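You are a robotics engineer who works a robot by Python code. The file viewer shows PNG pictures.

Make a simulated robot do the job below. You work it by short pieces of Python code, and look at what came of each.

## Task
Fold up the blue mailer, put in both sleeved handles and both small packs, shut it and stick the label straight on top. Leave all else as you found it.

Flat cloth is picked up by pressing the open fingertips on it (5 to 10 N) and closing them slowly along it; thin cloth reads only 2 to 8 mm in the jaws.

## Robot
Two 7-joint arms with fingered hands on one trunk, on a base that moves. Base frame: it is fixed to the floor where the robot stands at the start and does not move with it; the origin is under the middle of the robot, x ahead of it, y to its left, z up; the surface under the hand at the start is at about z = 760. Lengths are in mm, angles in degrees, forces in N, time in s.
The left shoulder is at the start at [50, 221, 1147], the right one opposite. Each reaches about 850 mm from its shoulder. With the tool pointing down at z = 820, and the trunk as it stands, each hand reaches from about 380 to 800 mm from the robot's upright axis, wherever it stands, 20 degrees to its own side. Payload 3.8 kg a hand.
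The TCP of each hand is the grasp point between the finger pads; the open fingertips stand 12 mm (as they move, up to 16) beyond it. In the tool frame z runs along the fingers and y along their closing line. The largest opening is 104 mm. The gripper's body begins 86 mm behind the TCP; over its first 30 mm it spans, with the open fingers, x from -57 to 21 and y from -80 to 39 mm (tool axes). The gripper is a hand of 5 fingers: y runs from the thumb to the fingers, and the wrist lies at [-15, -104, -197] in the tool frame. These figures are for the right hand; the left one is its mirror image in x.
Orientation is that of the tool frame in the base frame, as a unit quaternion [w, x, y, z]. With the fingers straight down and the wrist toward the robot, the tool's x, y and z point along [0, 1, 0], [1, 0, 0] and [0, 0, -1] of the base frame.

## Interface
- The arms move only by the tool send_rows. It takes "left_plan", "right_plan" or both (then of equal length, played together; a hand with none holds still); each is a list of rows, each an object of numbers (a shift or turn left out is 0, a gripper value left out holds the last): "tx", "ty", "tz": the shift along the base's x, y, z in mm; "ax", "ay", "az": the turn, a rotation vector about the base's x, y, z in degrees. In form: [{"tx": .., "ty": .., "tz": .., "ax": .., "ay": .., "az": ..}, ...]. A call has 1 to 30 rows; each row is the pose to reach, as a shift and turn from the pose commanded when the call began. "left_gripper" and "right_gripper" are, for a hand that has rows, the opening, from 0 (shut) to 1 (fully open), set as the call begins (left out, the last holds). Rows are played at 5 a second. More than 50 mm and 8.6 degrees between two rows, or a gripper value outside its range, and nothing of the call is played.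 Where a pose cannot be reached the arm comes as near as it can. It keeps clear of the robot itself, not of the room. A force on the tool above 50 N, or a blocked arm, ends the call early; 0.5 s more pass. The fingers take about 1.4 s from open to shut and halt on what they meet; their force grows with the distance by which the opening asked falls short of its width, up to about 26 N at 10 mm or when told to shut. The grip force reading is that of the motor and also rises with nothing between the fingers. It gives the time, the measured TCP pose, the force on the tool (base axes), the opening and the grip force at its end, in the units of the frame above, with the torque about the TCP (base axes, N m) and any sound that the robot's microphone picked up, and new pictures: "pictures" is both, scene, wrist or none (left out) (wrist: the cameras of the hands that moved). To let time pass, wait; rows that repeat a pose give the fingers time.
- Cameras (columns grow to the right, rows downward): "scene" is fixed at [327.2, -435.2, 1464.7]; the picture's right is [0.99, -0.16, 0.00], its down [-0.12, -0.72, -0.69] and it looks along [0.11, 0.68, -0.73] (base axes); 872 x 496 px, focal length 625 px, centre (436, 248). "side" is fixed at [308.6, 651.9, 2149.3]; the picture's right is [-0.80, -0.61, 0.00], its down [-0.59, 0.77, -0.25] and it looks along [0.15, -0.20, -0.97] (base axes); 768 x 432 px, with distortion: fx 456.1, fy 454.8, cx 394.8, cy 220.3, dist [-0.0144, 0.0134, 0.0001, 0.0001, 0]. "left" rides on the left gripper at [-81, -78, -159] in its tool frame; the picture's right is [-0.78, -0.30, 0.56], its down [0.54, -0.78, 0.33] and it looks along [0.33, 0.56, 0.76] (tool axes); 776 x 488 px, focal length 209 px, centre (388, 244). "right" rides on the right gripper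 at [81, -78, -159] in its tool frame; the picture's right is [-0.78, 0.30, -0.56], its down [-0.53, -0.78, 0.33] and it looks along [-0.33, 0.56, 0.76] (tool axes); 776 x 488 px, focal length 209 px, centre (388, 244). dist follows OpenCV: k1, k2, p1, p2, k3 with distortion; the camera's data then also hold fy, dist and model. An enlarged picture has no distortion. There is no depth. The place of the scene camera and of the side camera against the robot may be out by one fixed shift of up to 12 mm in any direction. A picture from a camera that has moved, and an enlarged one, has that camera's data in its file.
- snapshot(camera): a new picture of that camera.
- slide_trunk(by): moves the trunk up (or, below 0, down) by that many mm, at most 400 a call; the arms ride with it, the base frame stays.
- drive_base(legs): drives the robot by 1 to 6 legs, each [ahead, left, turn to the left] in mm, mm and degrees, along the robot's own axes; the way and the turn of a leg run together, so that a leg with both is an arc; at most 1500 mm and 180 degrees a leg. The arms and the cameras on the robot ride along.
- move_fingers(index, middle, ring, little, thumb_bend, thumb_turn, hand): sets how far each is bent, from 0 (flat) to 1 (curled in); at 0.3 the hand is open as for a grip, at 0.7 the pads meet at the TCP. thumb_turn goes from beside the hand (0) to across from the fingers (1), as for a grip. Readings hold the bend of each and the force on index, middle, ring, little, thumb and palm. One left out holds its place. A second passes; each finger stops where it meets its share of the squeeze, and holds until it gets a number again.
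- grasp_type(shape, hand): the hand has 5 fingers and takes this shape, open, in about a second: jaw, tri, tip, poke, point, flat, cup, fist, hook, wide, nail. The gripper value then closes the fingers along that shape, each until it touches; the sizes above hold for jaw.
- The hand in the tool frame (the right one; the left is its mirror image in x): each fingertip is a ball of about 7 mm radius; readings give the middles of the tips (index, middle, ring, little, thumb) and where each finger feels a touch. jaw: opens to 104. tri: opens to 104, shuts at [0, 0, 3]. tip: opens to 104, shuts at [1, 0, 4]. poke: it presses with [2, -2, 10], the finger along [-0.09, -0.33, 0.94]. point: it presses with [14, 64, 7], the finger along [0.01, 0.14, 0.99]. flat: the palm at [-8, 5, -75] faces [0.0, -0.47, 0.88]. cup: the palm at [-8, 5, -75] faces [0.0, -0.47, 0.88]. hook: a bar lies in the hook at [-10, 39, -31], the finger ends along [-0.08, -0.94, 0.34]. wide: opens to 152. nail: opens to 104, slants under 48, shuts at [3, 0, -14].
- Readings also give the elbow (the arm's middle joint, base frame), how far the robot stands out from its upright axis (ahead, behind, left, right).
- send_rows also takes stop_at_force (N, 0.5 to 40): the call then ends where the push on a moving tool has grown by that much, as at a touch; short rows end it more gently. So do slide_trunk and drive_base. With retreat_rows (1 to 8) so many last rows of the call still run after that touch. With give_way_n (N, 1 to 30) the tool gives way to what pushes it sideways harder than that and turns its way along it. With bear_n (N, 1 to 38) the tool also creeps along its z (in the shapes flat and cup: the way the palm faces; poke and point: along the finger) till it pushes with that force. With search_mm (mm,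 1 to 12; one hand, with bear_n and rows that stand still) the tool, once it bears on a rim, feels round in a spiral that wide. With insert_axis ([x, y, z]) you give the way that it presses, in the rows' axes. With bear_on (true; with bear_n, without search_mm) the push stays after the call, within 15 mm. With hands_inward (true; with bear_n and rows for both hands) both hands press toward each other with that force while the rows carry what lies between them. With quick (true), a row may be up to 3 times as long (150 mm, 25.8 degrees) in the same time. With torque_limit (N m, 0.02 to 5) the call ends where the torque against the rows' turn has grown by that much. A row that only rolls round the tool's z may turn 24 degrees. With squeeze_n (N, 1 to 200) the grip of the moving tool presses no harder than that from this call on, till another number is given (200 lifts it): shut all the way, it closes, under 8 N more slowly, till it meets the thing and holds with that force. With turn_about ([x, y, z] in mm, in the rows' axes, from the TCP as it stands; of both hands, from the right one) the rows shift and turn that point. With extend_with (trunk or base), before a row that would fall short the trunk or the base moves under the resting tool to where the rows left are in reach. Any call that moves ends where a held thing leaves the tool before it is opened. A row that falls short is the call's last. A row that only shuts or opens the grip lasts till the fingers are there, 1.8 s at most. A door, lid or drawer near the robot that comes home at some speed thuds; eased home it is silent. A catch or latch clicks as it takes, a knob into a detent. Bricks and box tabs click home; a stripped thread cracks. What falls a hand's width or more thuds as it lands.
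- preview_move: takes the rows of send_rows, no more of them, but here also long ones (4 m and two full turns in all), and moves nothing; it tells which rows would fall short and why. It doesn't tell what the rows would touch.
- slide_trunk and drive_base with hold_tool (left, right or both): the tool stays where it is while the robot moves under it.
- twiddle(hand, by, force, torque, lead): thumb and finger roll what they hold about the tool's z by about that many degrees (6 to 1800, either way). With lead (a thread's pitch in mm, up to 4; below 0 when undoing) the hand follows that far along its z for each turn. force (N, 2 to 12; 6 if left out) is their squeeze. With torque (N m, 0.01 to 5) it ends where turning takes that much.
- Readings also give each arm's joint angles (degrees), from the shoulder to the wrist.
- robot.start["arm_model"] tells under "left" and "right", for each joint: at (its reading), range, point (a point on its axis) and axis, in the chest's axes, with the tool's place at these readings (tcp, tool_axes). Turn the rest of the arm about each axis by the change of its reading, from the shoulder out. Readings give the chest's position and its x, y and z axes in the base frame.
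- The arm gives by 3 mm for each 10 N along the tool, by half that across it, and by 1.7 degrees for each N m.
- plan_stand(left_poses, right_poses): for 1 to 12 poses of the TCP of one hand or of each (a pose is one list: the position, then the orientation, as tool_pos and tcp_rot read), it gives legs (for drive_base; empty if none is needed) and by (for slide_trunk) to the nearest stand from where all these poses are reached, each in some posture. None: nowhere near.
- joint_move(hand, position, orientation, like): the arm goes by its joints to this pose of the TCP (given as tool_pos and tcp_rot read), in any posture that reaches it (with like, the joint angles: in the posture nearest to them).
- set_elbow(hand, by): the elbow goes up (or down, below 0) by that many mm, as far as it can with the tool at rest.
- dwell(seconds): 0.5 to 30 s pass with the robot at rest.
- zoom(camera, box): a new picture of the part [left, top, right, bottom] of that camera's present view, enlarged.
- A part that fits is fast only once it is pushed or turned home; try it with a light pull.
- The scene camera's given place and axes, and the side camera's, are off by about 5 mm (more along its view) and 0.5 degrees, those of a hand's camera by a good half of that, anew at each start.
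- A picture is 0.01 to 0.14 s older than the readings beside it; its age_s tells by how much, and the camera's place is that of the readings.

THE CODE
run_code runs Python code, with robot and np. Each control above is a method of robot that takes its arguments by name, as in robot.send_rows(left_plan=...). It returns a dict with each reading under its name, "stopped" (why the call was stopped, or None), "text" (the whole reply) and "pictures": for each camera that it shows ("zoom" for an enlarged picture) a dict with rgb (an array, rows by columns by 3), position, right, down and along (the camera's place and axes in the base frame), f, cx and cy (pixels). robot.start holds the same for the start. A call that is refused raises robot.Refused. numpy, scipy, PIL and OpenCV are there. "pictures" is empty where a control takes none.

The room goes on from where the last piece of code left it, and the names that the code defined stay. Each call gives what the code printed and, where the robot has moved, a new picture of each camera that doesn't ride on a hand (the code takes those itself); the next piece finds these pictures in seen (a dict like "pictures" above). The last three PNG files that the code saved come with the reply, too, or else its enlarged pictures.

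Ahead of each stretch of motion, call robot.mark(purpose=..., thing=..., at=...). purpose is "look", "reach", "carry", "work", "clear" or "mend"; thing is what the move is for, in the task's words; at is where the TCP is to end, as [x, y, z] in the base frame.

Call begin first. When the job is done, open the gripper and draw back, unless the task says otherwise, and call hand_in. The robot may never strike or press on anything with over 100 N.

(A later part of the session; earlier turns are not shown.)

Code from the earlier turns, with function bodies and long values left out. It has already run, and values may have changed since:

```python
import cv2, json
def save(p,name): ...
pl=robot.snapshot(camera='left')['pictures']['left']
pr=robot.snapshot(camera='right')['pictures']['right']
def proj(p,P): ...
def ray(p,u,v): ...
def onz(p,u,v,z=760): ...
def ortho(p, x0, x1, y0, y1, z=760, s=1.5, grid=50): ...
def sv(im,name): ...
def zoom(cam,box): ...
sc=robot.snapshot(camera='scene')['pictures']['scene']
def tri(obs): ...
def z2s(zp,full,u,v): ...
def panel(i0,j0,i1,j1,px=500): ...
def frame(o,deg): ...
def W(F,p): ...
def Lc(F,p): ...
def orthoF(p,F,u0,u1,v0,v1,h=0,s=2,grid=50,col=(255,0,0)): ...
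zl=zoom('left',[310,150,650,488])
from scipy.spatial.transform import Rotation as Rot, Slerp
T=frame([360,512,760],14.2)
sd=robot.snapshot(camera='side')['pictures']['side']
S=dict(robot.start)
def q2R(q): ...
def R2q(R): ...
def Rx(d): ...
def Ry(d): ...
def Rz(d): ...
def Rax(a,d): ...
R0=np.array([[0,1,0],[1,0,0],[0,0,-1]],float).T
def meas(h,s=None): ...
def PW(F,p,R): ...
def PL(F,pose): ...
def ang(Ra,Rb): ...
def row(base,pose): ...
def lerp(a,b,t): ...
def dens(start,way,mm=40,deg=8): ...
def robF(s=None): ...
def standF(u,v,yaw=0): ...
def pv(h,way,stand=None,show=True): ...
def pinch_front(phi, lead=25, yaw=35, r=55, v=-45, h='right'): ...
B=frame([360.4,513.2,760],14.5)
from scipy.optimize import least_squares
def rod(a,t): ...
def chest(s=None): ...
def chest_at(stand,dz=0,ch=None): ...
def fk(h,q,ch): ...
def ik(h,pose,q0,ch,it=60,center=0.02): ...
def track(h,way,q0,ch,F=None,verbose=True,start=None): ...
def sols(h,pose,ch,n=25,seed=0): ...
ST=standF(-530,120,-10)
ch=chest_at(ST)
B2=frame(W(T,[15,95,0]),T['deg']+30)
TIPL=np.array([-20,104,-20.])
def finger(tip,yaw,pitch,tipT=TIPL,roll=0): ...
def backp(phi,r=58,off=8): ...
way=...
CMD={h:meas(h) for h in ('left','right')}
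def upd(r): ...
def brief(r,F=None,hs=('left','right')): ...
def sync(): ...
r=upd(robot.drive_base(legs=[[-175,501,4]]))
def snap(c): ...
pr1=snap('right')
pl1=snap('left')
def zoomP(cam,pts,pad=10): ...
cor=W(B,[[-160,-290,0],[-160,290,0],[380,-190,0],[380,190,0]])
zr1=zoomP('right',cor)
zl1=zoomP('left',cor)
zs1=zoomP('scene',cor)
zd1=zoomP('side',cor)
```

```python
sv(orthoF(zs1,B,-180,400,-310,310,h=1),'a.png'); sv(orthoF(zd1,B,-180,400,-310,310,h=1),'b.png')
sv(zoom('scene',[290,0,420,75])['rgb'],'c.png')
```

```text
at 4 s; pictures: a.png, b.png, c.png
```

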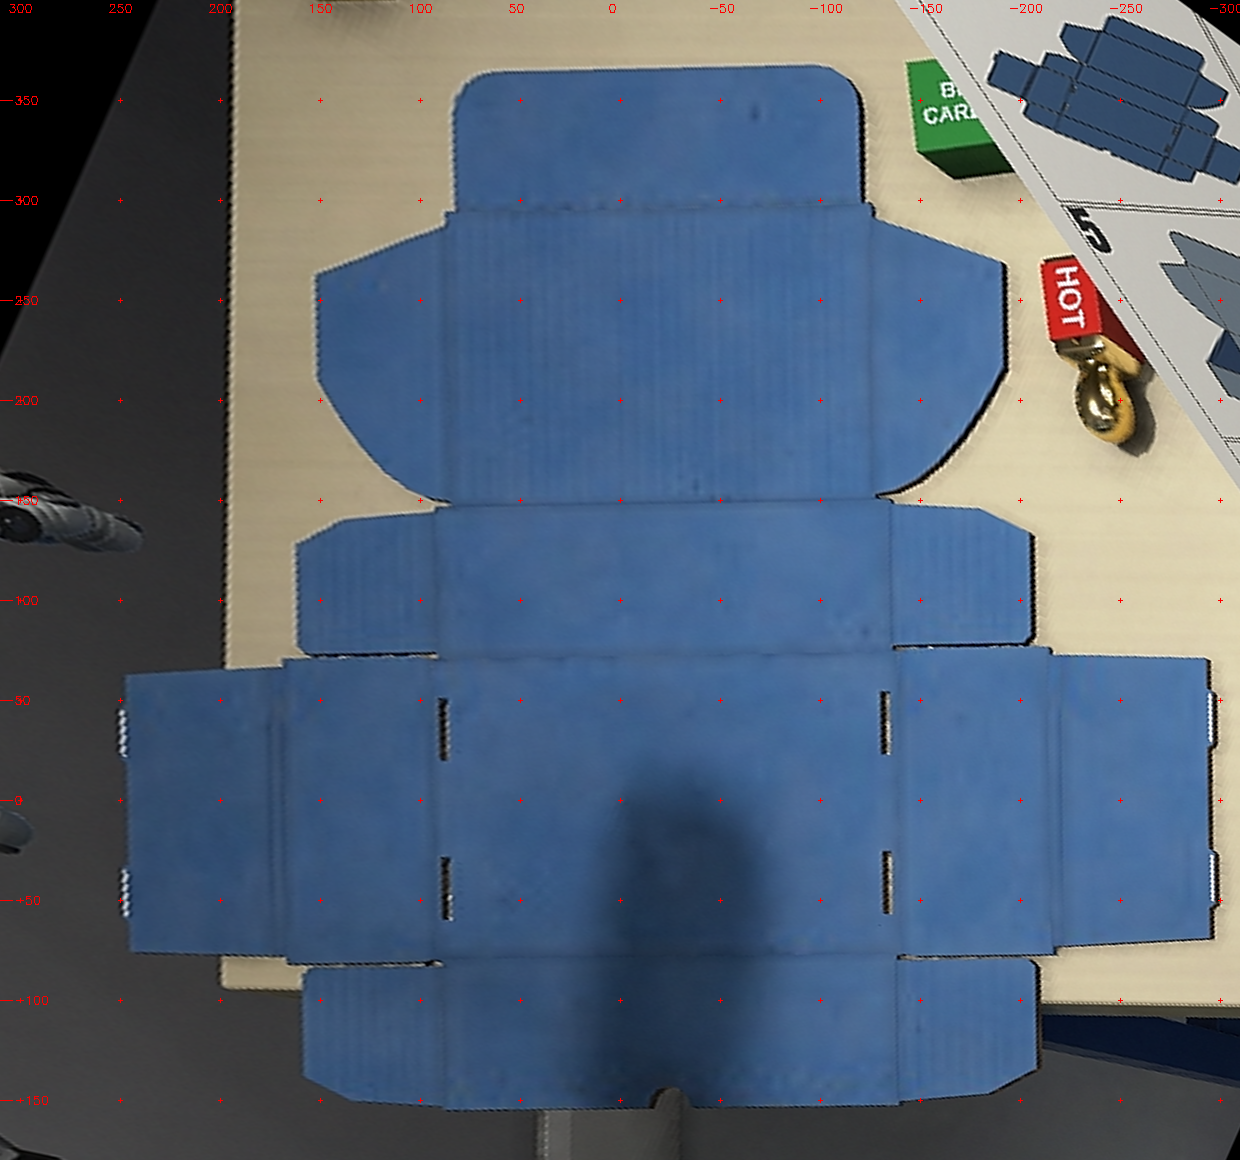

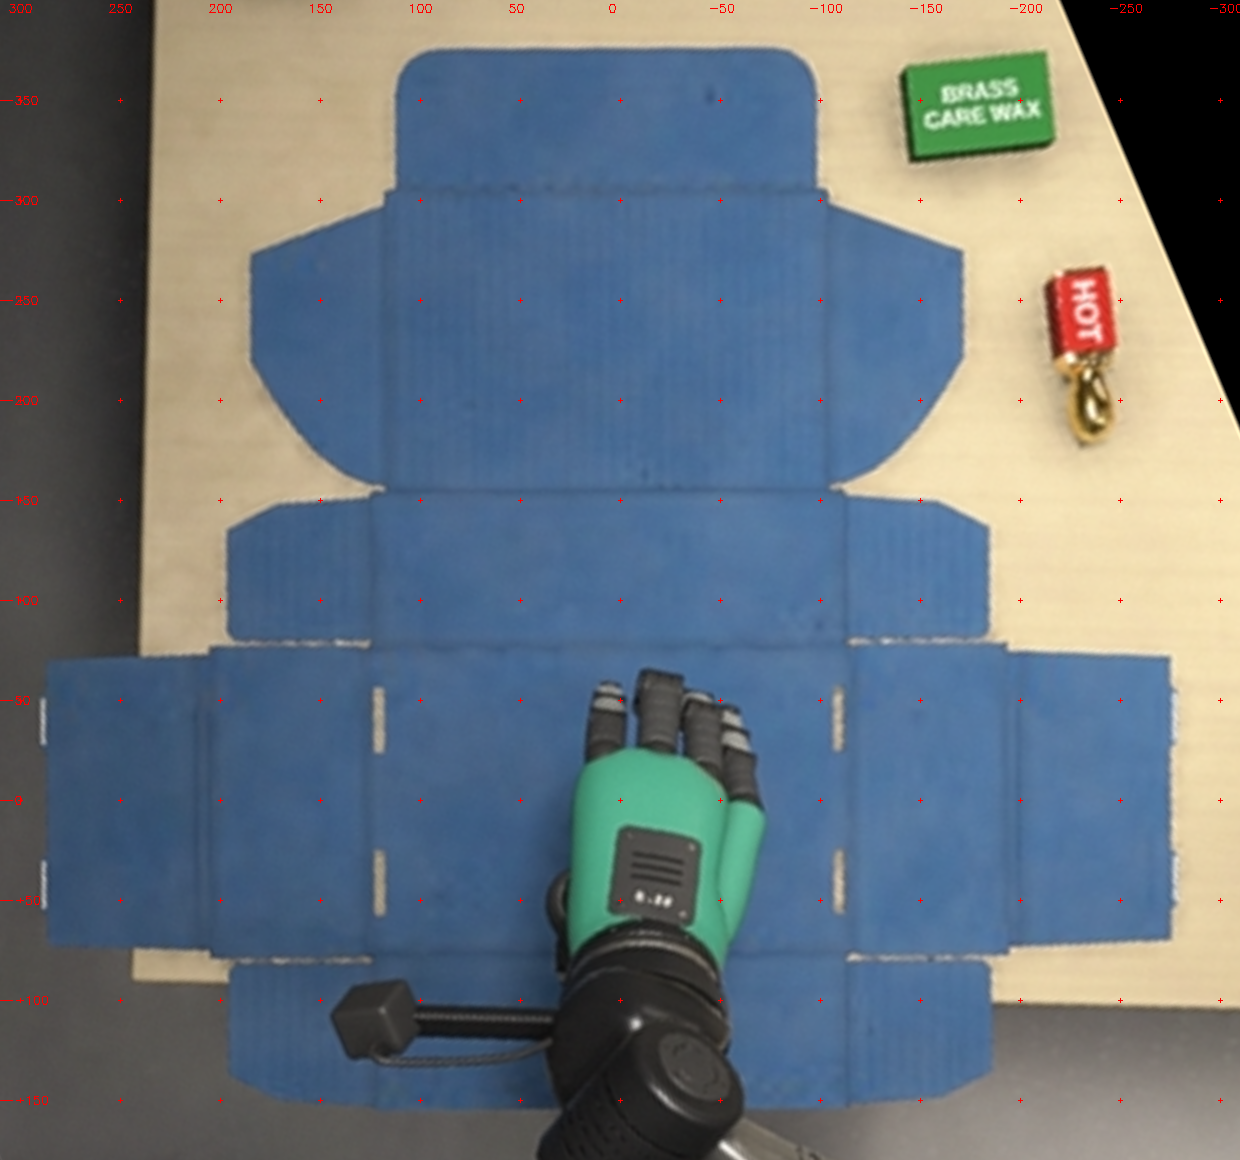

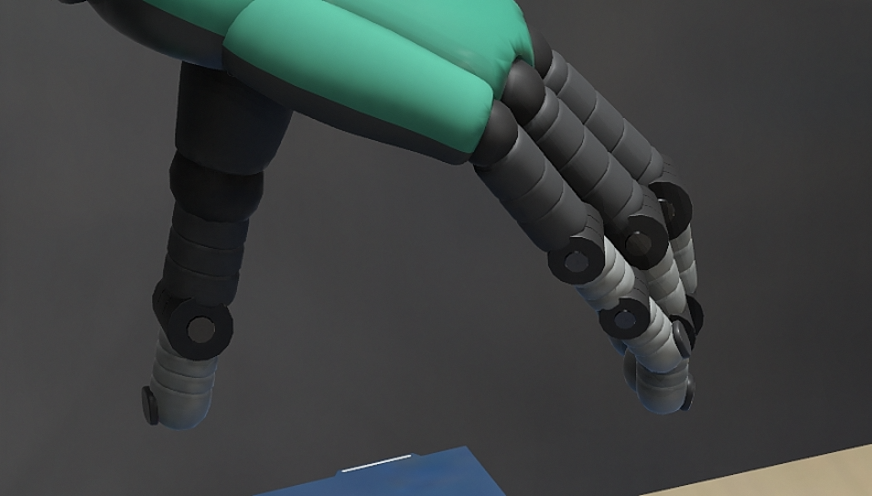

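```python
Bs=frame([360,512,760],14.2); Bq=frame([360.4,513.2,760],14.5)
def o2uv(p,F,h,c,r): return proj(p,W(F,[400-r/2,310-c/2,h]))[0][0]
views=[('right',zr1,Bq,1,dict(sLB=(378.5,719.5),sLF=(379.5,884),sRB=(841.5,716),iLB=(41,659),iLF=(43.5,947),fL=(375,1114),fR=(853,1108),lL=(382,184),lR=(828,183),w1L=(247,247),w2L=(247,358),iRF=(1179,937))),
('left',zl1,Bq,1,dict(sLB=(395.5,721),sLF=(396,884),iLB=(62.5,661),iLF=(63,947),lL=(398,195),w1L=(265,257),w2L=(265,362))),
('left',zl,Bs,0,dict(sLF=(388,884),sRB=(846,717),sRF=(847,880),iLB=(54,662),iLF=(55,947),iRB=(1178,654),iRF=(1180,938),fL=(383,1111),fR=(857,1107),lR=(833,190),w1R=(969,250),w2R=(969,358))),
('side',zd1,Bq,1,dict(sLB=(378.5,719),sLF=(379,883),sRB=(838,718),sRF=(839,882),iLB=(46,660),iLF=(47.5,946),iRB=(1170,657),iRF=(1171,939),lL=(384,191),lR=(827,189),w1L=(251,255),w2L=(251,358),w1R=(963,251),w2R=(963,355),fL=(376,1108),fR=(849,1107))),
('scene',zs1,Bq,1,dict(sLB=(443.5,729),sLF=(447,888),sRB=(885,722.5),sRF=(887,882),iLB=(125,675),iLF=(130,951),iRB=(1206,659),iRF=(1211,938),lL=(445,212),lR=(871,203),w1L=(316,275),w2L=(317,377),w1R=(1003,263),w2R=(1004,364),fL=(445,1109),fR=(899,1104)))]
# symmetric model of the blank
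g0=dict(su=41,sv=114.5,iu=71.5,iv=281,fu=-154,fv=118,lu=305,lv=110.5,w1=273,w2=221,wv=178)
def feats(g):
    o={}
    for s,n in ((1,'L'),(-1,'R')):
        o['s'+n+'B']=(g['su'],s*g['sv']);o['s'+n+'F']=(-g['su'],s*g['sv']);o['i'+n+'B']=(g['iu'],s*g['iv']);o['i'+n+'F']=(-g['iu'],s*g['iv'])
        o['f'+n]=(g['fu'],s*g['fv']);o['l'+n]=(g['lu'],s*g['lv']);o['w1'+n]=(g['w1'],s*g['wv']);o['w2'+n]=(g['w2'],s*g['wv'])
    return o
def camR(p): return np.array([p['right'],p['down'],p['along']]).T
MOUNT={c:camR(p) for c,p in (('left',pl),('right',pr),('side',sd),('scene',sc))}
def corr(p,c,e):
    # e: shift and turn in the camera's own (unzoomed) axes
    Rc=p.get('R0',None)
    if Rc is None: Rc=camR(p)
    D=Rc@Rot.from_rotvec(np.radians(e[3:])).as_matrix()@Rc.T
    q=dict(p); q['position']=p['position']+Rc@e[:3]
    for k in ('right','down','along'): q[k]=D@p[k]
    return q
print([np.abs(camR(a)-camR(b)).max() for a,b in ((zr1,pr1),(zl1,pl1),(zs1,sc))])
cams=['left','right','side','scene']; keys=list(g0)
def res(x,pr_=False):
    F=frame(x[:3],x[3]); g=dict(zip(keys,x[4:15])); E={c:x[15+6*i:21+6*i] for i,c in enumerate(cams)}; sh=x[39:42]; f=feats(g); out=[]
    for c,p,F0,h,ob in views:
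        q=corr(p,c,E[c]); rr=[]
        for k,cr in ob.items():
            X=W(F,[*f[k],0]); rr.append((onz(q,*o2uv(p,F0,h,*cr),X[2])-X)[:2])
        rr=np.array(rr); out+=list(rr.ravel()/0.5)
        if pr_: print(c,np.sqrt((rr**2).mean()).round(2),E[c].round(2))
    for c in ('left','right'): out+=list(E[c][:3]/2)+list(E[c][3:]/0.25)
    for c in ('side','scene'): out+=list((E[c][:3]-sh@MOUNT[c])/[4,4,10])+list(E[c][3:]/0.4)
    out+=list(sh/6)+[(x[2]-762)/3]
    return np.array(out)
x0=np.r_[360,513,762,14.5,[g0[k] for k in keys],np.zeros(27)]
sol=least_squares(res,x0); res(sol.x,True); print(sol.x[:4].round(2),dict(zip(keys,sol.x[4:15].round(1))),sol.x[39:].round(1),sol.cost)
```

```text
[np.float64(0.0), np.float64(0.0), np.float64(0.0)]
right 0.45 [ 0.38  1.43  3.1  -0.1   0.3   0.19]
left 0.39 [-2.33  1.01 -0.64  0.08 -0.17 -0.01]
left 0.37 [-2.33  1.01 -0.64  0.08 -0.17 -0.01]
side 0.43 [ 2.56  3.29  4.8   0.21 -0.02  0.09]
scene 0.36 [-5.19 -4.63 -4.23  0.52 -0.14  0.59]
[359.22 515.57 764.18  14.69] {'su': np.float64(40.6), 'sv': np.float64(114.1), 'iu': np.float64(70.7), 'iv': np.float64(279.4), 'fu': np.float64(-153.0), 'fv': np.float64(117.6), 'lu': np.float64(303.5), 'lv': np.float64(110.1), 'w1': np.float64(272.5), 'w2': np.float64(220.1), 'wv': np.float64(177.2)} [-3.6  1.9  1.9] 47.56226917252632
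at 4 s; pictures: none, as the robot has not moved
```

```python
ECAM={c:sol.x[15+6*i:21+6*i].copy() for i,c in enumerate(cams)}
def snap(c): return corr(robot.snapshot(camera=c)['pictures'][c],c,ECAM[c])
def zoom(c,box): return corr(robot.zoom(camera=c,box=[int(round(b)) for b in box])['pictures']['zoom'],c,ECAM[c])
ZT=762.0
T=frame([360,512,ZT],14.2)
B=frame([sol.x[0],sol.x[1],ZT],sol.x[3])
def go(left=None,right=None,show=True,F=None,**kw):
    plans={}
    if left is not None and right is not None:
        n=max(len(left),len(right))
        def stretch(h,pl):
            if len(pl)==n: return pl
            a=[CMD[h]]+pl; out=[]
            for i in range(1,n+1):
                t=i*len(pl)/n; k=min(int(t),len(pl)-1); out.append(lerp(a[k],a[k+1],t-k))
            return out
        left=stretch('left',left); right=stretch('right',right)
    for h,pl in (('left',left),('right',right)):
        if pl is not None: plans[h]=pl
    r=upd(robot.send_rows(**{h+'_plan':[row(CMD[h],p) for p in pl] for h,pl in plans.items()},**kw))
    for h,pl in plans.items():
        free=not r.get('stopped') and not any(k in kw for k in ('bear_n','give_way_n')) and np.linalg.norm(meas(h)[0]-pl[-1][0])<12
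        CMD[h]=pl[-1] if free else meas(h)
    if show: brief(r,F)
    return r
def D(h,way,mm=40,deg=8): return dens(CMD[h],way,mm,deg)
def pv(h,way,**kw):
    r=robot.preview_move(**{h+'_plan':[row(CMD[h],p) for p in way]},**kw); print(r['text'].split('\n')[0]); return r
def tipsW(h,s=None):
    s=s or S; p,R=meas(h,s); return p+np.array(s[h+'_fingertips'])@R.T
YAW=20
g=PW(B,*pinch_front(0,4,YAW,r=54))
pre=(g[0]-g[1][:,2]*85+[0,0,65],B['R']@Ry(20)@B['R'].T@g[1])
ch=chest()
for q,P in sols('right',pre,ch,20): print(q.round(),Lc(T,P[3]).round(),Lc(T,P[5]).round())
qa=np.array(S['right_joint angles']); qb=ik('right',pre,[-12,16,-20,100,2,20,15],ch)[0]; print(qb.round(),Lc(T,pre[0]))
tt=np.array(S['right_fingertips'])
for t in np.linspace(0,1,11):
    p,R,P,X=fk('right',qa+(qb-qa)*t,ch); tp=Lc(T,p+tt@R.T); print(round(t,1),Lc(T,p).round(),tp[tp[:,2].argmin()].round(),Lc(T,p+R@[81,-78,-159]).round())
```

```text
[-36.  17.  -8. 121. -14.  32.  29.] [-723. -182.  165.] [-416. -156.   49.]
[ 15.  65. -75. 121.  73.  62. -35.] [-557. -384.  240.] [-416. -156.   49.]
[ 168.  122.  135.  121. -119.  -50.  152.] [-617. -356.  216.] [-416. -155.   49.]
[ -37.   -9.    5.  121.  125.  -46. -119.] [-710.  -57.  161.] [-416. -156.   49.]
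[  20.   66.  -81.  121. -105.  -64.  145.] [-547. -387.  243.] [-416. -156.   49.]
[-18.  54. -38. 121.  55.  45. -25.] [-636. -342.  208.] [-416. -156.   49.]
[-35.  26. -12. 121.   3.  31.  15.] [-209.91486544  -72.22520926   71.57171971]
0.0 [-15.  26. 180.] [ 41.   5. 176.] [-77. 119. 339.]
0.1 [-80.  91. 132.] [-36.  54. 101.] [-82. 113. 326.]
0.2 [-142.  144.  126.] [-118.  118.   71.] [-79.  90. 303.]
0.3 [-185.  176.  149.] [-196.  145.   83.] [-77.  59. 261.]
0.4 [-203.  183.  183.] [-247.  174.  124.] [-87.  28. 203.]
0.5 [-200.  166.  210.] [-220.  202.  168.] [-119.    3.  139.]
0.6 [-185.  129.  217.] [-217.  176.  199.] [-171.  -11.   83.]
0.7 [-171.   81.  202.] [-136.   35.  188.] [-236.  -17.   47.]
0.8 [-168.   27.  167.] [-147.  -11.  127.] [-303.  -21.   36.]
0.9 [-180.  -25.  121.] [-181.  -47.   66.] [-360.  -31.   48.]
1.0 [-210.  -72.   72.] [-233.  -72.   17.] [-404.  -52.   72.]
at 4 s; pictures: none, as the robot has not moved
```

```python
robot.mark(purpose='reach',thing='front wall of the blue mailer',at=g[0].round().tolist())
r=upd(robot.joint_move(hand='right',position=pre[0].tolist(),orientation=R2q(pre[1]),like=qb.tolist())); CMD['right']=pre; brief(r,B)
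way=[(g[0]-g[1][:,2]*55+[0,0,0],g[1]),g]+[PW(B,*pinch_front(f,10,YAW,r=54)) for f in (15,30,45,60,75,90,105,125)]
pv('right',way)
p=snap('right'); sv(p['rgb'],'a.png')
```

```text
t 7.9 stopped: None
  left p [-102.5  501.6  183.6] err 0.4 0.0 F [-0.3  0.5  0.6] w 103.7 ff [0.1, 0.1, 0.1, 0.0, 0.0, 0.0] q [-10, 40, 52, 124, 61, -94, -8]
  right p [-210.3  -73.7   70.3] err 1.4 0.2 F [-0.3  0.2 -0.4] w 103.9 ff [0.0, 0.0, 0.1, 0.0, 0.1, 0.1] q [-35, 26, -12, 121, 4, 31, 14]
every row is in reach
at 8 s; pictures: scene, side, a.png
```

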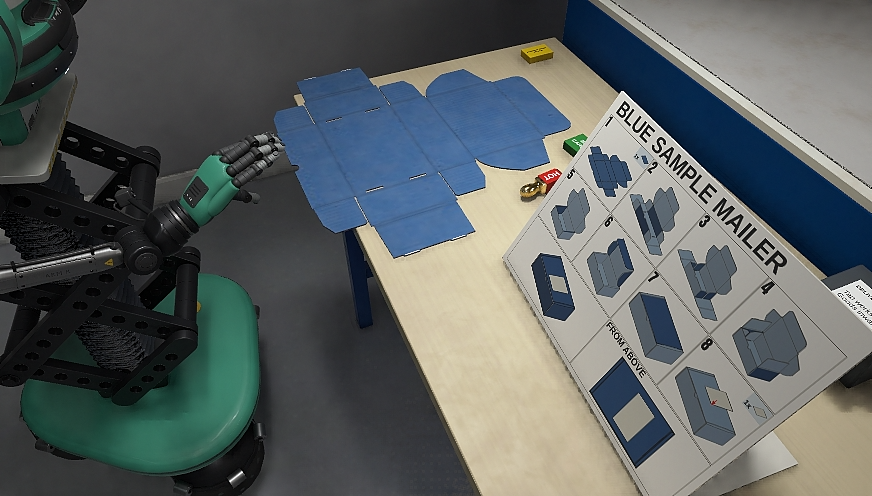

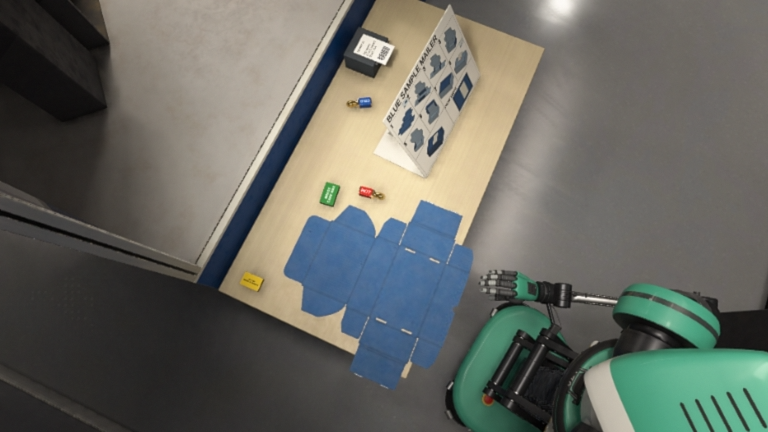

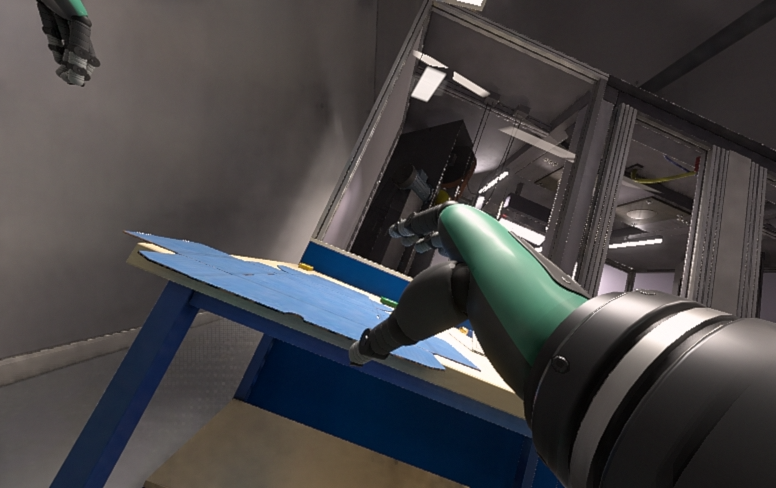

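```python
def panels():
    P={}
    P['floor']=(None,None,None,[(-76.5,-121),(-76.5,121),(76.5,121),(76.5,-121)])
    P['front']=('floor',(-76.5,0),(0,1),[(-76.5,-117.6),(-76.5,117.6),(-153,117.6),(-153,-117.6)])
    P['back']=('floor',(76.5,0),(0,-1),[(76.5,-117.6),(76.5,117.6),(154,117.6),(154,-117.6)])
    P['lid']=('back',(154,0),(0,-1),[(154,-110),(154,110),(303.5,110),(303.5,-110)])
    P['tuck']=('lid',(303.5,0),(0,-1),[(303.5,-104.5),(303.5,104.5),(355,104.5),(369,99),(375,85),(375,-85),(369,-99),(355,-104.5)])
    for s,n in ((1,'L'),(-1,'R')):
        for t,m,par in ((-1,'eF','front'),(1,'eB','back')):
            P[m+n]=(par,(0,s*117.6),(s,0),[(t*80,s*117.6),(t*80,s*189.5),(t*135.5,s*189.5),(t*148,s*164),(t*151,s*117.6)])
        P['wing'+n]=('lid',(0,s*108.5),(s,0),[(156,s*108.5),(160,s*126),(175,s*146),(195,s*162),(220,s*177),(272.5,s*177),(296,s*108.5)])
        P['out'+n]=('floor',(0,s*121),(s,0),[(-77.5,s*121),(-77.5,s*197.5),(77.5,s*197.5),(77.5,s*121)])
        P['top'+n]=('out'+n,(0,s*197.5),(s,0),[(-73,s*197.5),(-73,s*204),(73,s*204),(73,s*197.5)])
        P['in'+n]=('top'+n,(0,s*204),(s,0),[(-73,s*204),(-70.7,s*279.4),(70.7,s*279.4),(73,s*204)])
    return P
PN=panels(); HH=1.0
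def xf(name,A):
    par,pt,axs,_=PN[name]
    if par is None: return np.eye(3),np.zeros(3)
    Rp,tp=xf(par,A); R=Rax([*axs,0],A.get(name,0)); c=np.array([*pt,HH])
    return Rp@R, tp+Rp@(c-R@c)
def bp(name,A,u,v,n=0):
    R,t=xf(name,A); return R@np.array([u,v,HH+n])+t
def overlay(p,F,A,col=(255,255,0),only=None,im=None):
    im=np.ascontiguousarray(p['rgb'].copy()) if im is None else im
    for nm,(par,pt,axs,poly) in PN.items():
        if only and nm not in only: continue
        X=W(F,[bp(nm,A,*q) for q in poly]); 
        for a,b in zip(X,np.roll(X,-1,0)):
            uv,zz=proj(p,np.linspace(a,b,9))
            for i in range(8):
                if zz[i]>20 and zz[i+1]>20 and np.abs(uv[i:i+2]).max()<5000: cv2.line(im,tuple(((uv[i]-.5)*16).astype(int).tolist()),tuple(((uv[i+1]-.5)*16).astype(int).tolist()),col,1,cv2.LINE_AA,4)
    return im
def dots(im,p,X,col=(255,0,0),rad=None):
    uv,zz=proj(p,X)
    for q,z in zip(uv,zz):
        if z>10 and np.abs(q).max()<5000: cv2.circle(im,tuple(((q-.5)*16).astype(int).tolist()),int(16*(p['f']*rad/z if rad else 2)),col,1,cv2.LINE_AA,4)
    return im
z=zoom('right',[110,190,490,400]); sv(dots(overlay(z,B,{}),z,tipsW('right'),rad=7),'a.png')
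z=zoom('scene',[190,60,490,260]); sv(dots(overlay(z,B,{}),z,tipsW('right'),rad=7),'b.png')
z=zoom('side',[400,230,560,360]); sv(dots(overlay(z,B,{}),z,tipsW('right'),rad=7),'c.png')
```

```text
at 8 s; pictures: a.png, b.png, c.png
```

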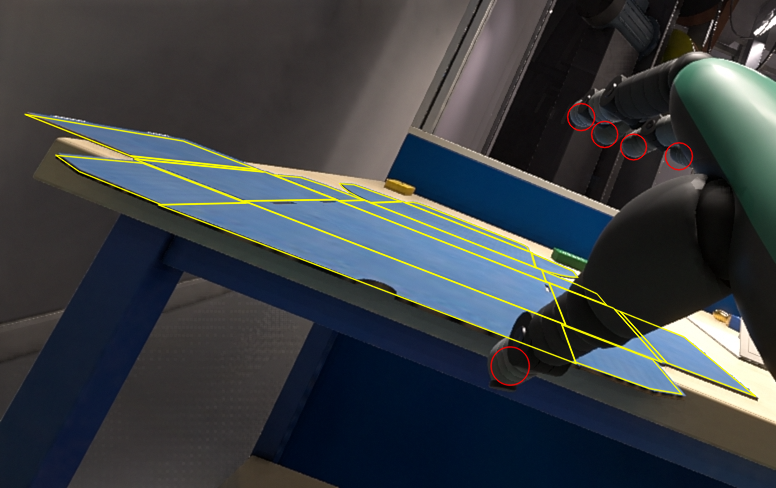

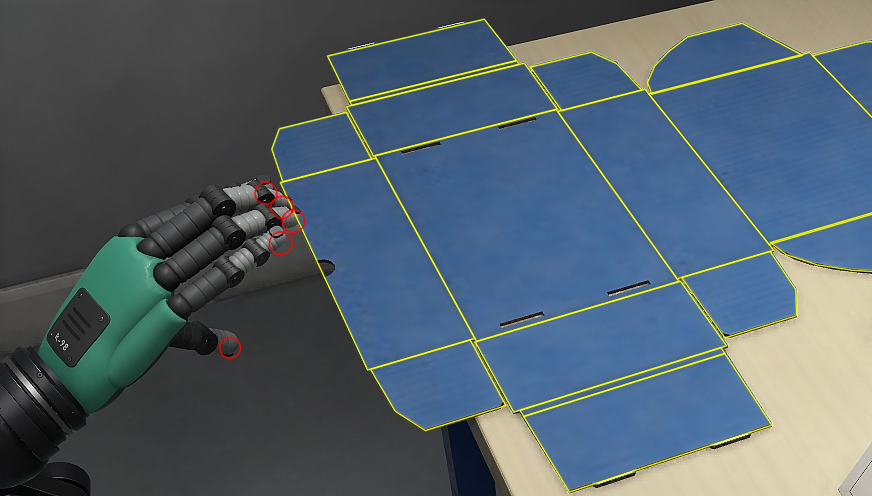

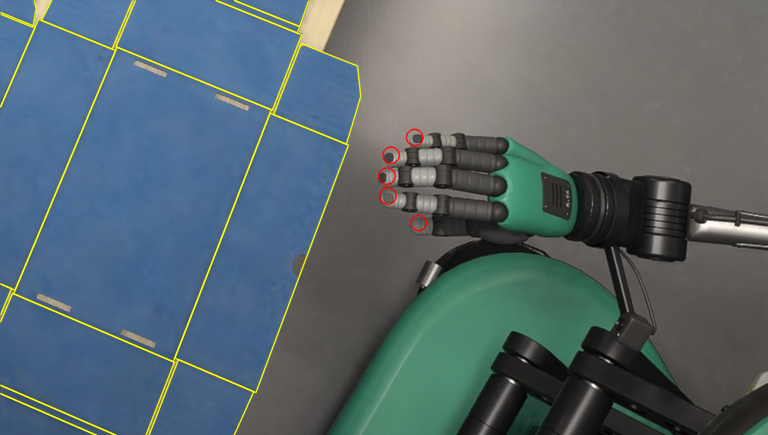

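```python
g=PW(B,*pinch_front(0,3,YAW,r=54)); g=(g[0]+[0,0,-0.5],g[1])
zz=g[1][:,2]
way=[(g[0]-zz*62+[0,0,14],B['R']@Ry(4)@B['R'].T@g[1]),(g[0]-zz*35,g[1]),g]
r=go(right=D('right',way,28,6),right_gripper=0.42,F=B)
r=go(right=[g],right_gripper=0.0,squeeze_n=18,F=B)
print(S['right_fingertips'],S['right_bend'])
def views_(F,A,cams=('right','scene','side'),pts=None,tips=True,only=None,pad=15):
    for i,c in enumerate(cams):
        z=zoomP(c,W(F,pts if pts is not None else [[-160,-200,0],[-160,200,0],[100,-200,100],[100,200,100]]),pad)
        im=overlay(z,F,A,only=only) if A is not None else np.ascontiguousarray(z['rgb'].copy())
        if tips:
            for h in ('left','right'): dots(im,z,tipsW(h),rad=7)
        sv(im,'abc'[i]+'.png'); LAST[c]=z
LAST={}
views_(B,{})
```

```text
t 9.8 stopped: None
  left p [-102.3  501.6  183.7] err 0.6 0.0 F [ 0.1 -0.3 -0.8] w 103.7 ff [0.0, 0.1, 0.0, 0.1, 0.0, 0.0] q [-10, 40, 52, 124, 61, -94, -8]
  right p [-129.6  -42.3   -1. ] err 3.4 0.1 F [-0.2  0.7 -0.9] w 44.3 ff [0.0, 0.0, 0.0, 0.0, 0.0, 0.0] q [-4, 12, -23, 75, 0, 65, 9]
  * right joints allow a turn about the tool's z of : [10.0, -130.0]
t 11.9 stopped: None
  left p [-102.7  501.7  183.7] err 0.3 0.0 F [-0.3 -0.3  0.7] w 103.7 ff [0.1, 0.0, 0.0, 0.0, 0.1, 0.0] q [-10, 40, 52, 124, 61, -94, -8]
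  right p [-130.1  -44.2    1.4] err 1.5 0.2 F [1.  0.7 3.4] w 0.0 ff [6.5, 2.7, 1.3, 1.7, 8.8, 0.1] q [-4, 12, -23, 75, 0, 65, 9]
  * left_mean force : [0.08, -0.25, 0.17]
  * right_mean force : [-0.09, 0.02, 0.75]
  * right_touch : [[6.3, -0.6, 5.2], [-10.9, -1.0, 4.0], [-28.0, 0.3, 1.1], [-42.6, -1.3, -10.3], [-0.3, -3.8, 2.2]]
  * right joints allow a turn about the tool's z of : [10.0, -130.0]
[[6.7, 3.9, 4.4], [-11.6, 5.5, 4.0], [-27.4, 5.1, 0.8], [-42.6, 4.8, -12.0], [0.2, -9.4, 2.9]] [0.7, 0.7, 0.7, 0.71, 0.69, 1.0]
at 12 s; pictures: scene, side, a.png, b.png, c.png
```

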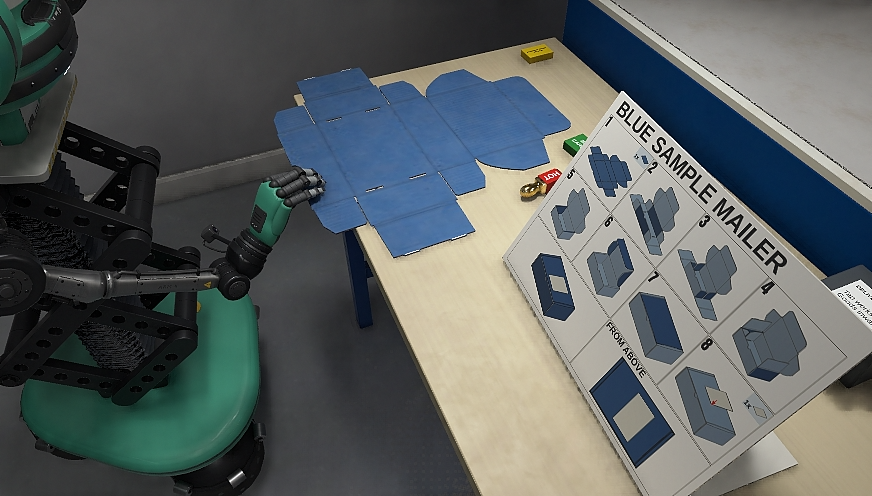

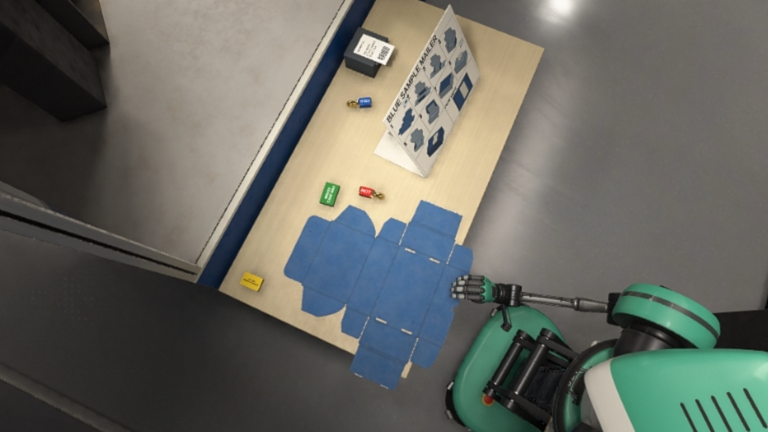

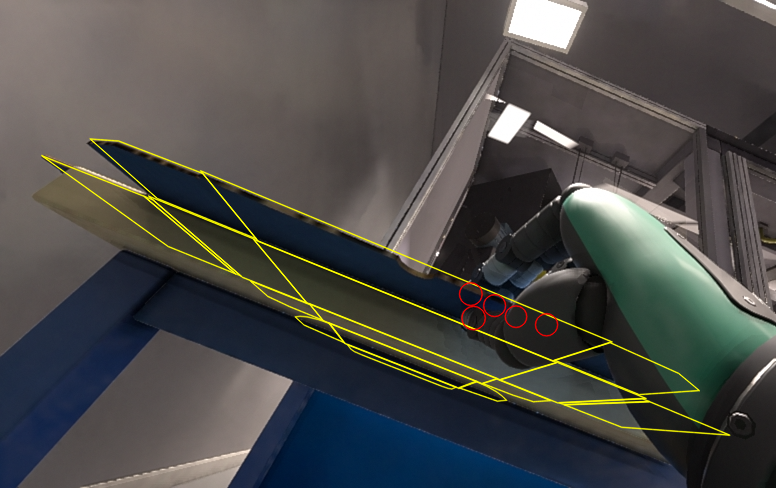

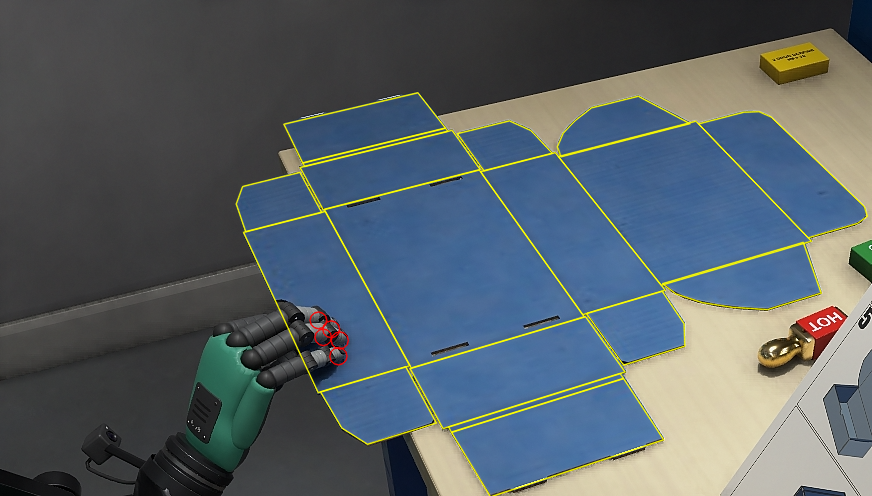

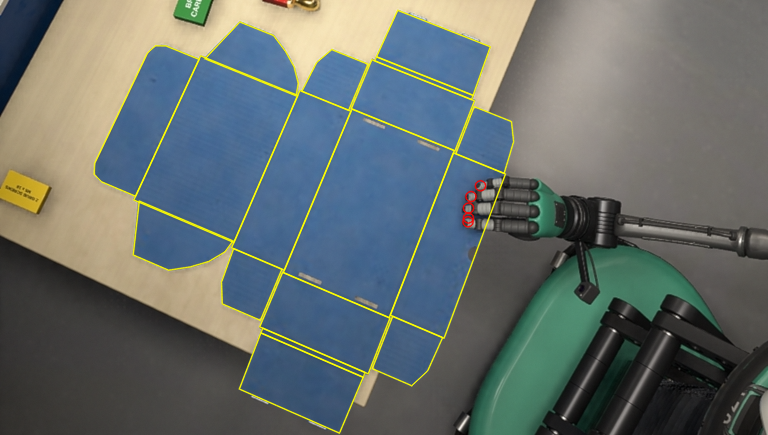

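```python
def pf(phi,lead,F=None,up=0):
    p,R=pinch_front(phi,lead,YAW,r=54); a=np.radians(phi)
    return PW(F or B,p+np.array([np.sin(a),0,np.cos(a)])*1.5+[0.5,0,-0.5+up],R)
robot.mark(purpose='work',thing='front wall of the blue mailer',at=pf(120,10)[0].round().tolist())
way=[pf(f,3+f/10) for f in np.linspace(0,60,10)[1:]]
r=go(right=way+[way[-1]],F=B); print(S['right_fingertips'],S['right_ft_torque'])
views_(B,{'front':60})
```

```text
t 14.4 stopped: None
  left p [-102.7  501.7  183.7] err 0.3 0.0 F [ 0.5 -0.  -0.4] w 103.7 ff [0.0, 0.0, 0.0, 0.1, 0.1, 0.0] q [-10, 40, 52, 124, 61, -94, -8]
  right p [-101.2  -45.5   49.1] err 1.6 0.4 F [0.1 0.7 1.5] w 0.0 ff [11.2, 5.2, 2.8, 3.0, 21.1, 0.1] q [0, 23, -21, 125, 16, -46, 24]
  * right_touch : [[2.6, -2.1, 5.5], [-13.9, -0.2, 6.1], [-28.1, 0.8, 1.4], [-44.7, -1.9, -9.3], [-0.7, -6.9, -0.1]]
  * right joints allow a turn about the tool's z of : [30.0, -230.0]
[[1.5, 1.5, 2.5], [-11.7, 3.3, 4.1], [-26.7, 5.0, -0.7], [-43.8, 1.7, -11.0], [-1.0, -10.1, 3.0]] [-0.02, -0.41, 0.1]
at 14 s; pictures: scene, side, a.png, b.png, c.png
```

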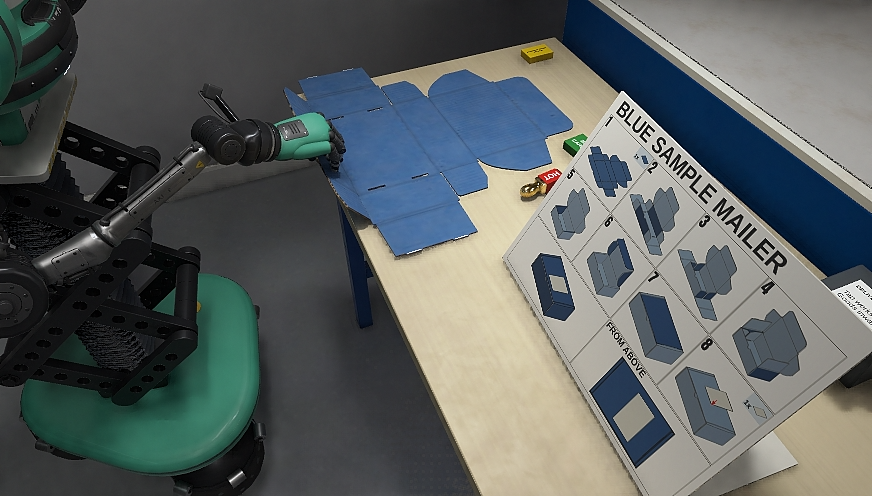

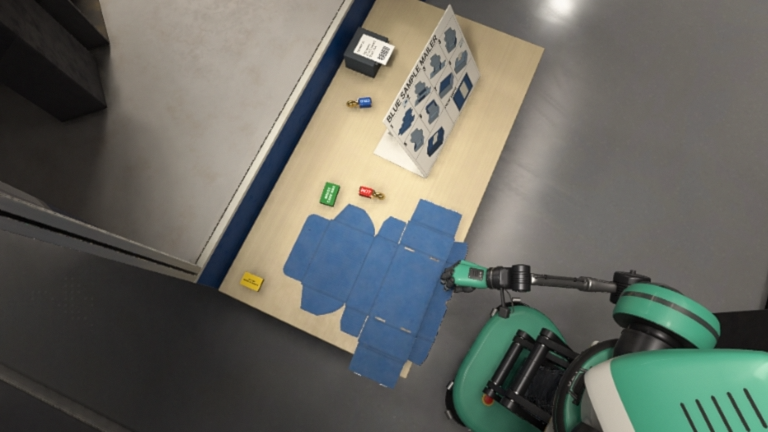

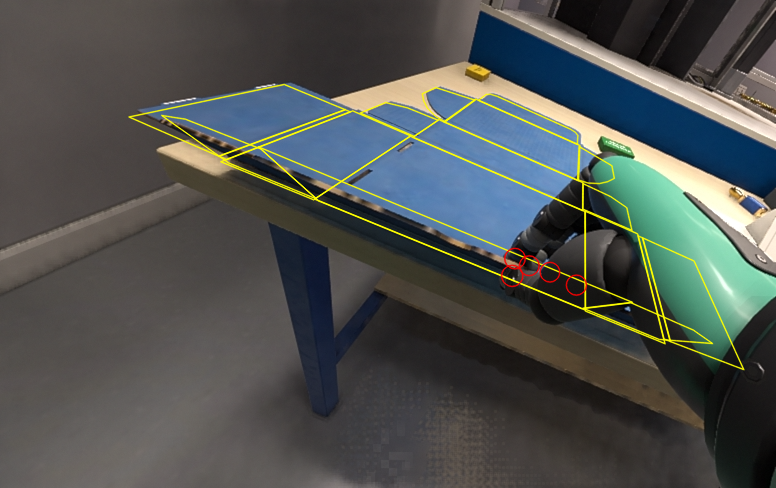

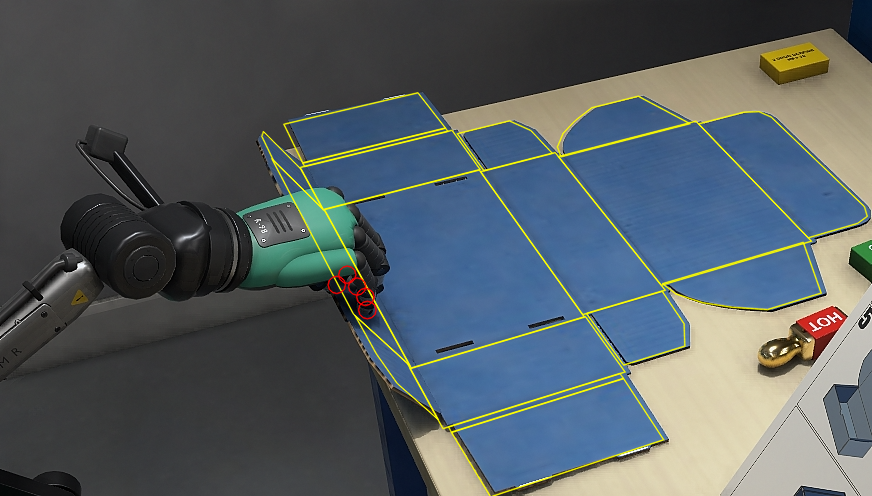

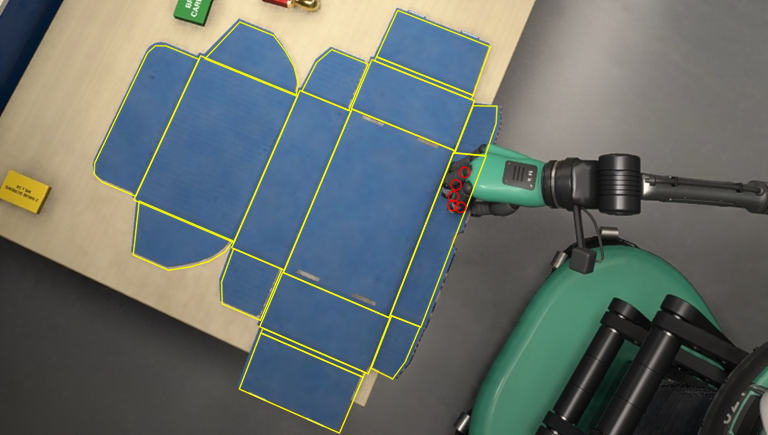

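```python
way=[pf(f,9+(f-60)/60*10,up=-1.5) for f in np.linspace(60,120,10)[1:]]
pv('right',way)
r=go(right=way+[way[-1]],F=B); print(S['right_fingertips'],S['right_ft_torque'])
views_(B,{'front':120})
```

```text
every row is in reach
t 16.8 stopped: None
  left p [-102.8  501.5  184. ] err 0.1 0.0 F [0.  0.5 1.3] w 103.7 ff [0.0, 0.1, 0.1, 0.0, 0.1, 0.0] q [-10, 40, 52, 124, 62, -94, -7]
  right p [-47.7 -46.7  45.5] err 1.8 0.4 F [0.7 1.2 0.5] w 0.0 ff [11.1, 4.4, 1.8, 1.6, 18.3, 0.0] q [60, 7, -36, 56, 51, -103, 32]
  * right_touch : [[1.8, -1.8, 3.7], [-11.2, -1.3, 4.9], [-27.5, 0.5, 1.9], [-43.9, -2.3, -10.8], [-0.6, -6.0, 0.6]]
  * right joints allow a turn about the tool's z of : [50.0, -60.0]
[[2.0, 1.1, 3.7], [-11.3, 3.6, 3.8], [-27.1, 5.4, 0.7], [-44.8, 2.3, -11.8], [-1.0, -10.1, 3.0]] [0.09, -0.15, 0.09]
at 17 s; pictures: scene, side, a.png, b.png, c.png
```

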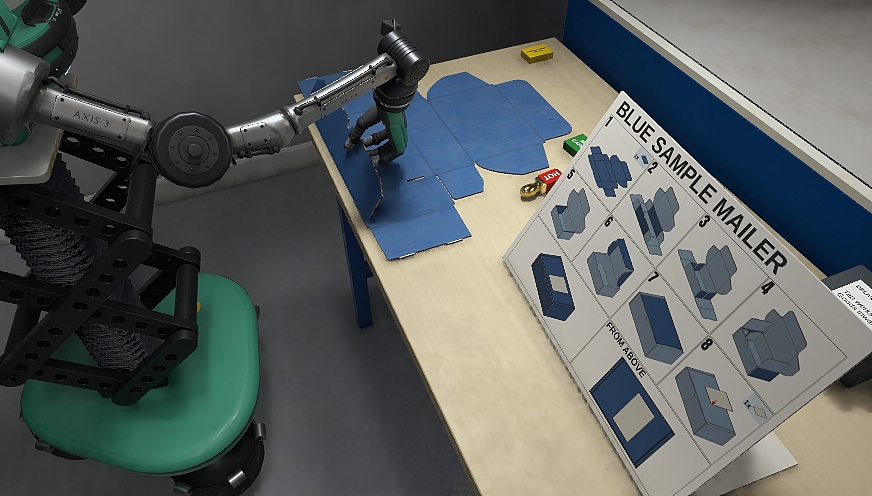

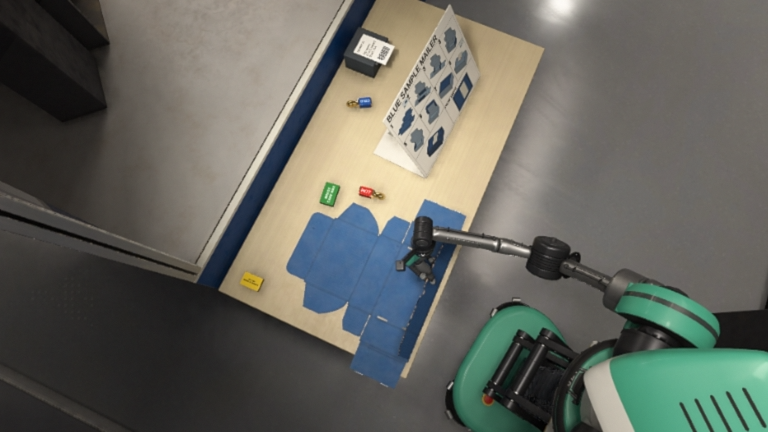

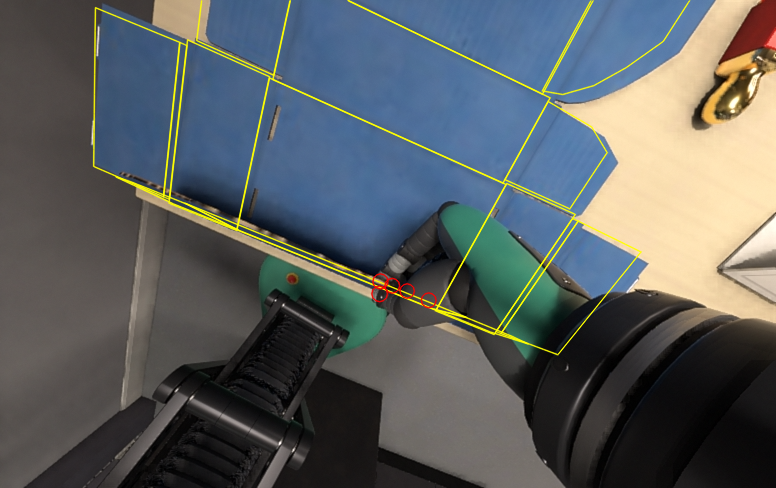

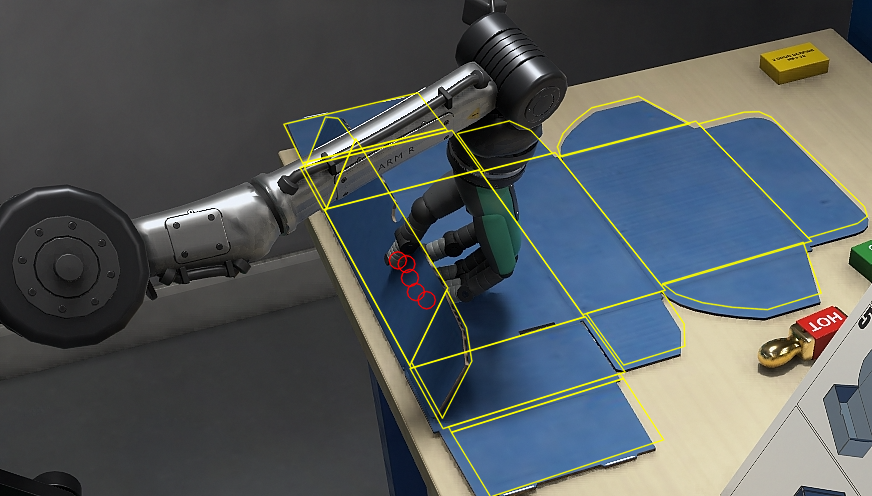

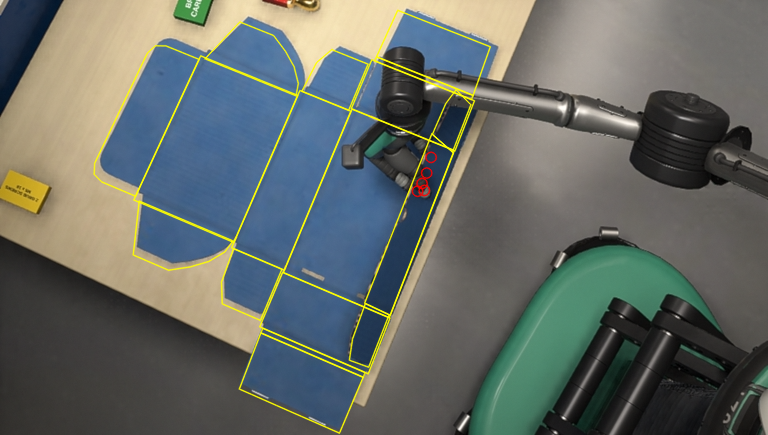

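```python
def Fmix(a,b,t,ty=None): return frame(a['o']+(b['o']-a['o'])*t,a['deg']+(b['deg']-a['deg'])*(t if ty is None else ty))
B2=frame(W(T,[10,97,0]),T['deg']+30)
way=[]
for t in np.linspace(0,1,15)[1:]:
    s=min(1,t*2.5); f=120+(94-120)*s; ld=19*(1-s)
    tt=0.5-0.5*np.cos(np.pi*t)
    way.append(pf(f,ld,Fmix(B,B2,tt,tt**1.3),up=-1.5+2.5*s))
pv('right',way)
robot.mark(purpose='carry',thing='blue mailer',at=way[-1][0].round().tolist())
r=go(right=way+[way[-1]],F=B2); print(S['right_fingertips'],S['right_ft_torque'])
ALL=[[-160,-290,0],[-160,290,0],[380,-190,0],[380,190,0],[0,0,100]]
views_(B2,{'front':94},pts=ALL,cams=('left','scene','side'))
```

```text
every row is in reach
t 20.0 stopped: None
  left p [102.7 411.  183.6] err 0.5 0.0 F [ 0.3  0.  -0.1] w 103.7 ff [0.0, 0.0, 0.0, 0.1, 0.1, 0.1] q [-10, 40, 52, 124, 61, -94, -8]
  right p [-71.2 -45.   55. ] err 0.3 0.3 F [ 0.4  0.  -1.2] w 0.0 ff [13.0, 3.1, 0.7, 0.1, 17.0, 0.1] q [47, 19, -43, 87, 56, -71, 7]
  * right_touch : [[8.6, 1.1, 6.5], [-10.7, -2.4, 4.5], [-26.0, -5.1, 1.1], None, [1.2, -3.7, 2.1]]
  * right joints allow a turn about the tool's z of : [130.0, -80.0]
[[7.8, 4.7, 4.9], [-11.1, 3.2, 2.9], [-26.3, 1.3, -1.0], [-42.4, 1.0, -12.1], [1.3, -9.7, 2.7]] [0.03, -0.09, -0.11]
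at 20 s; pictures: scene, side, a.png, b.png, c.png
```

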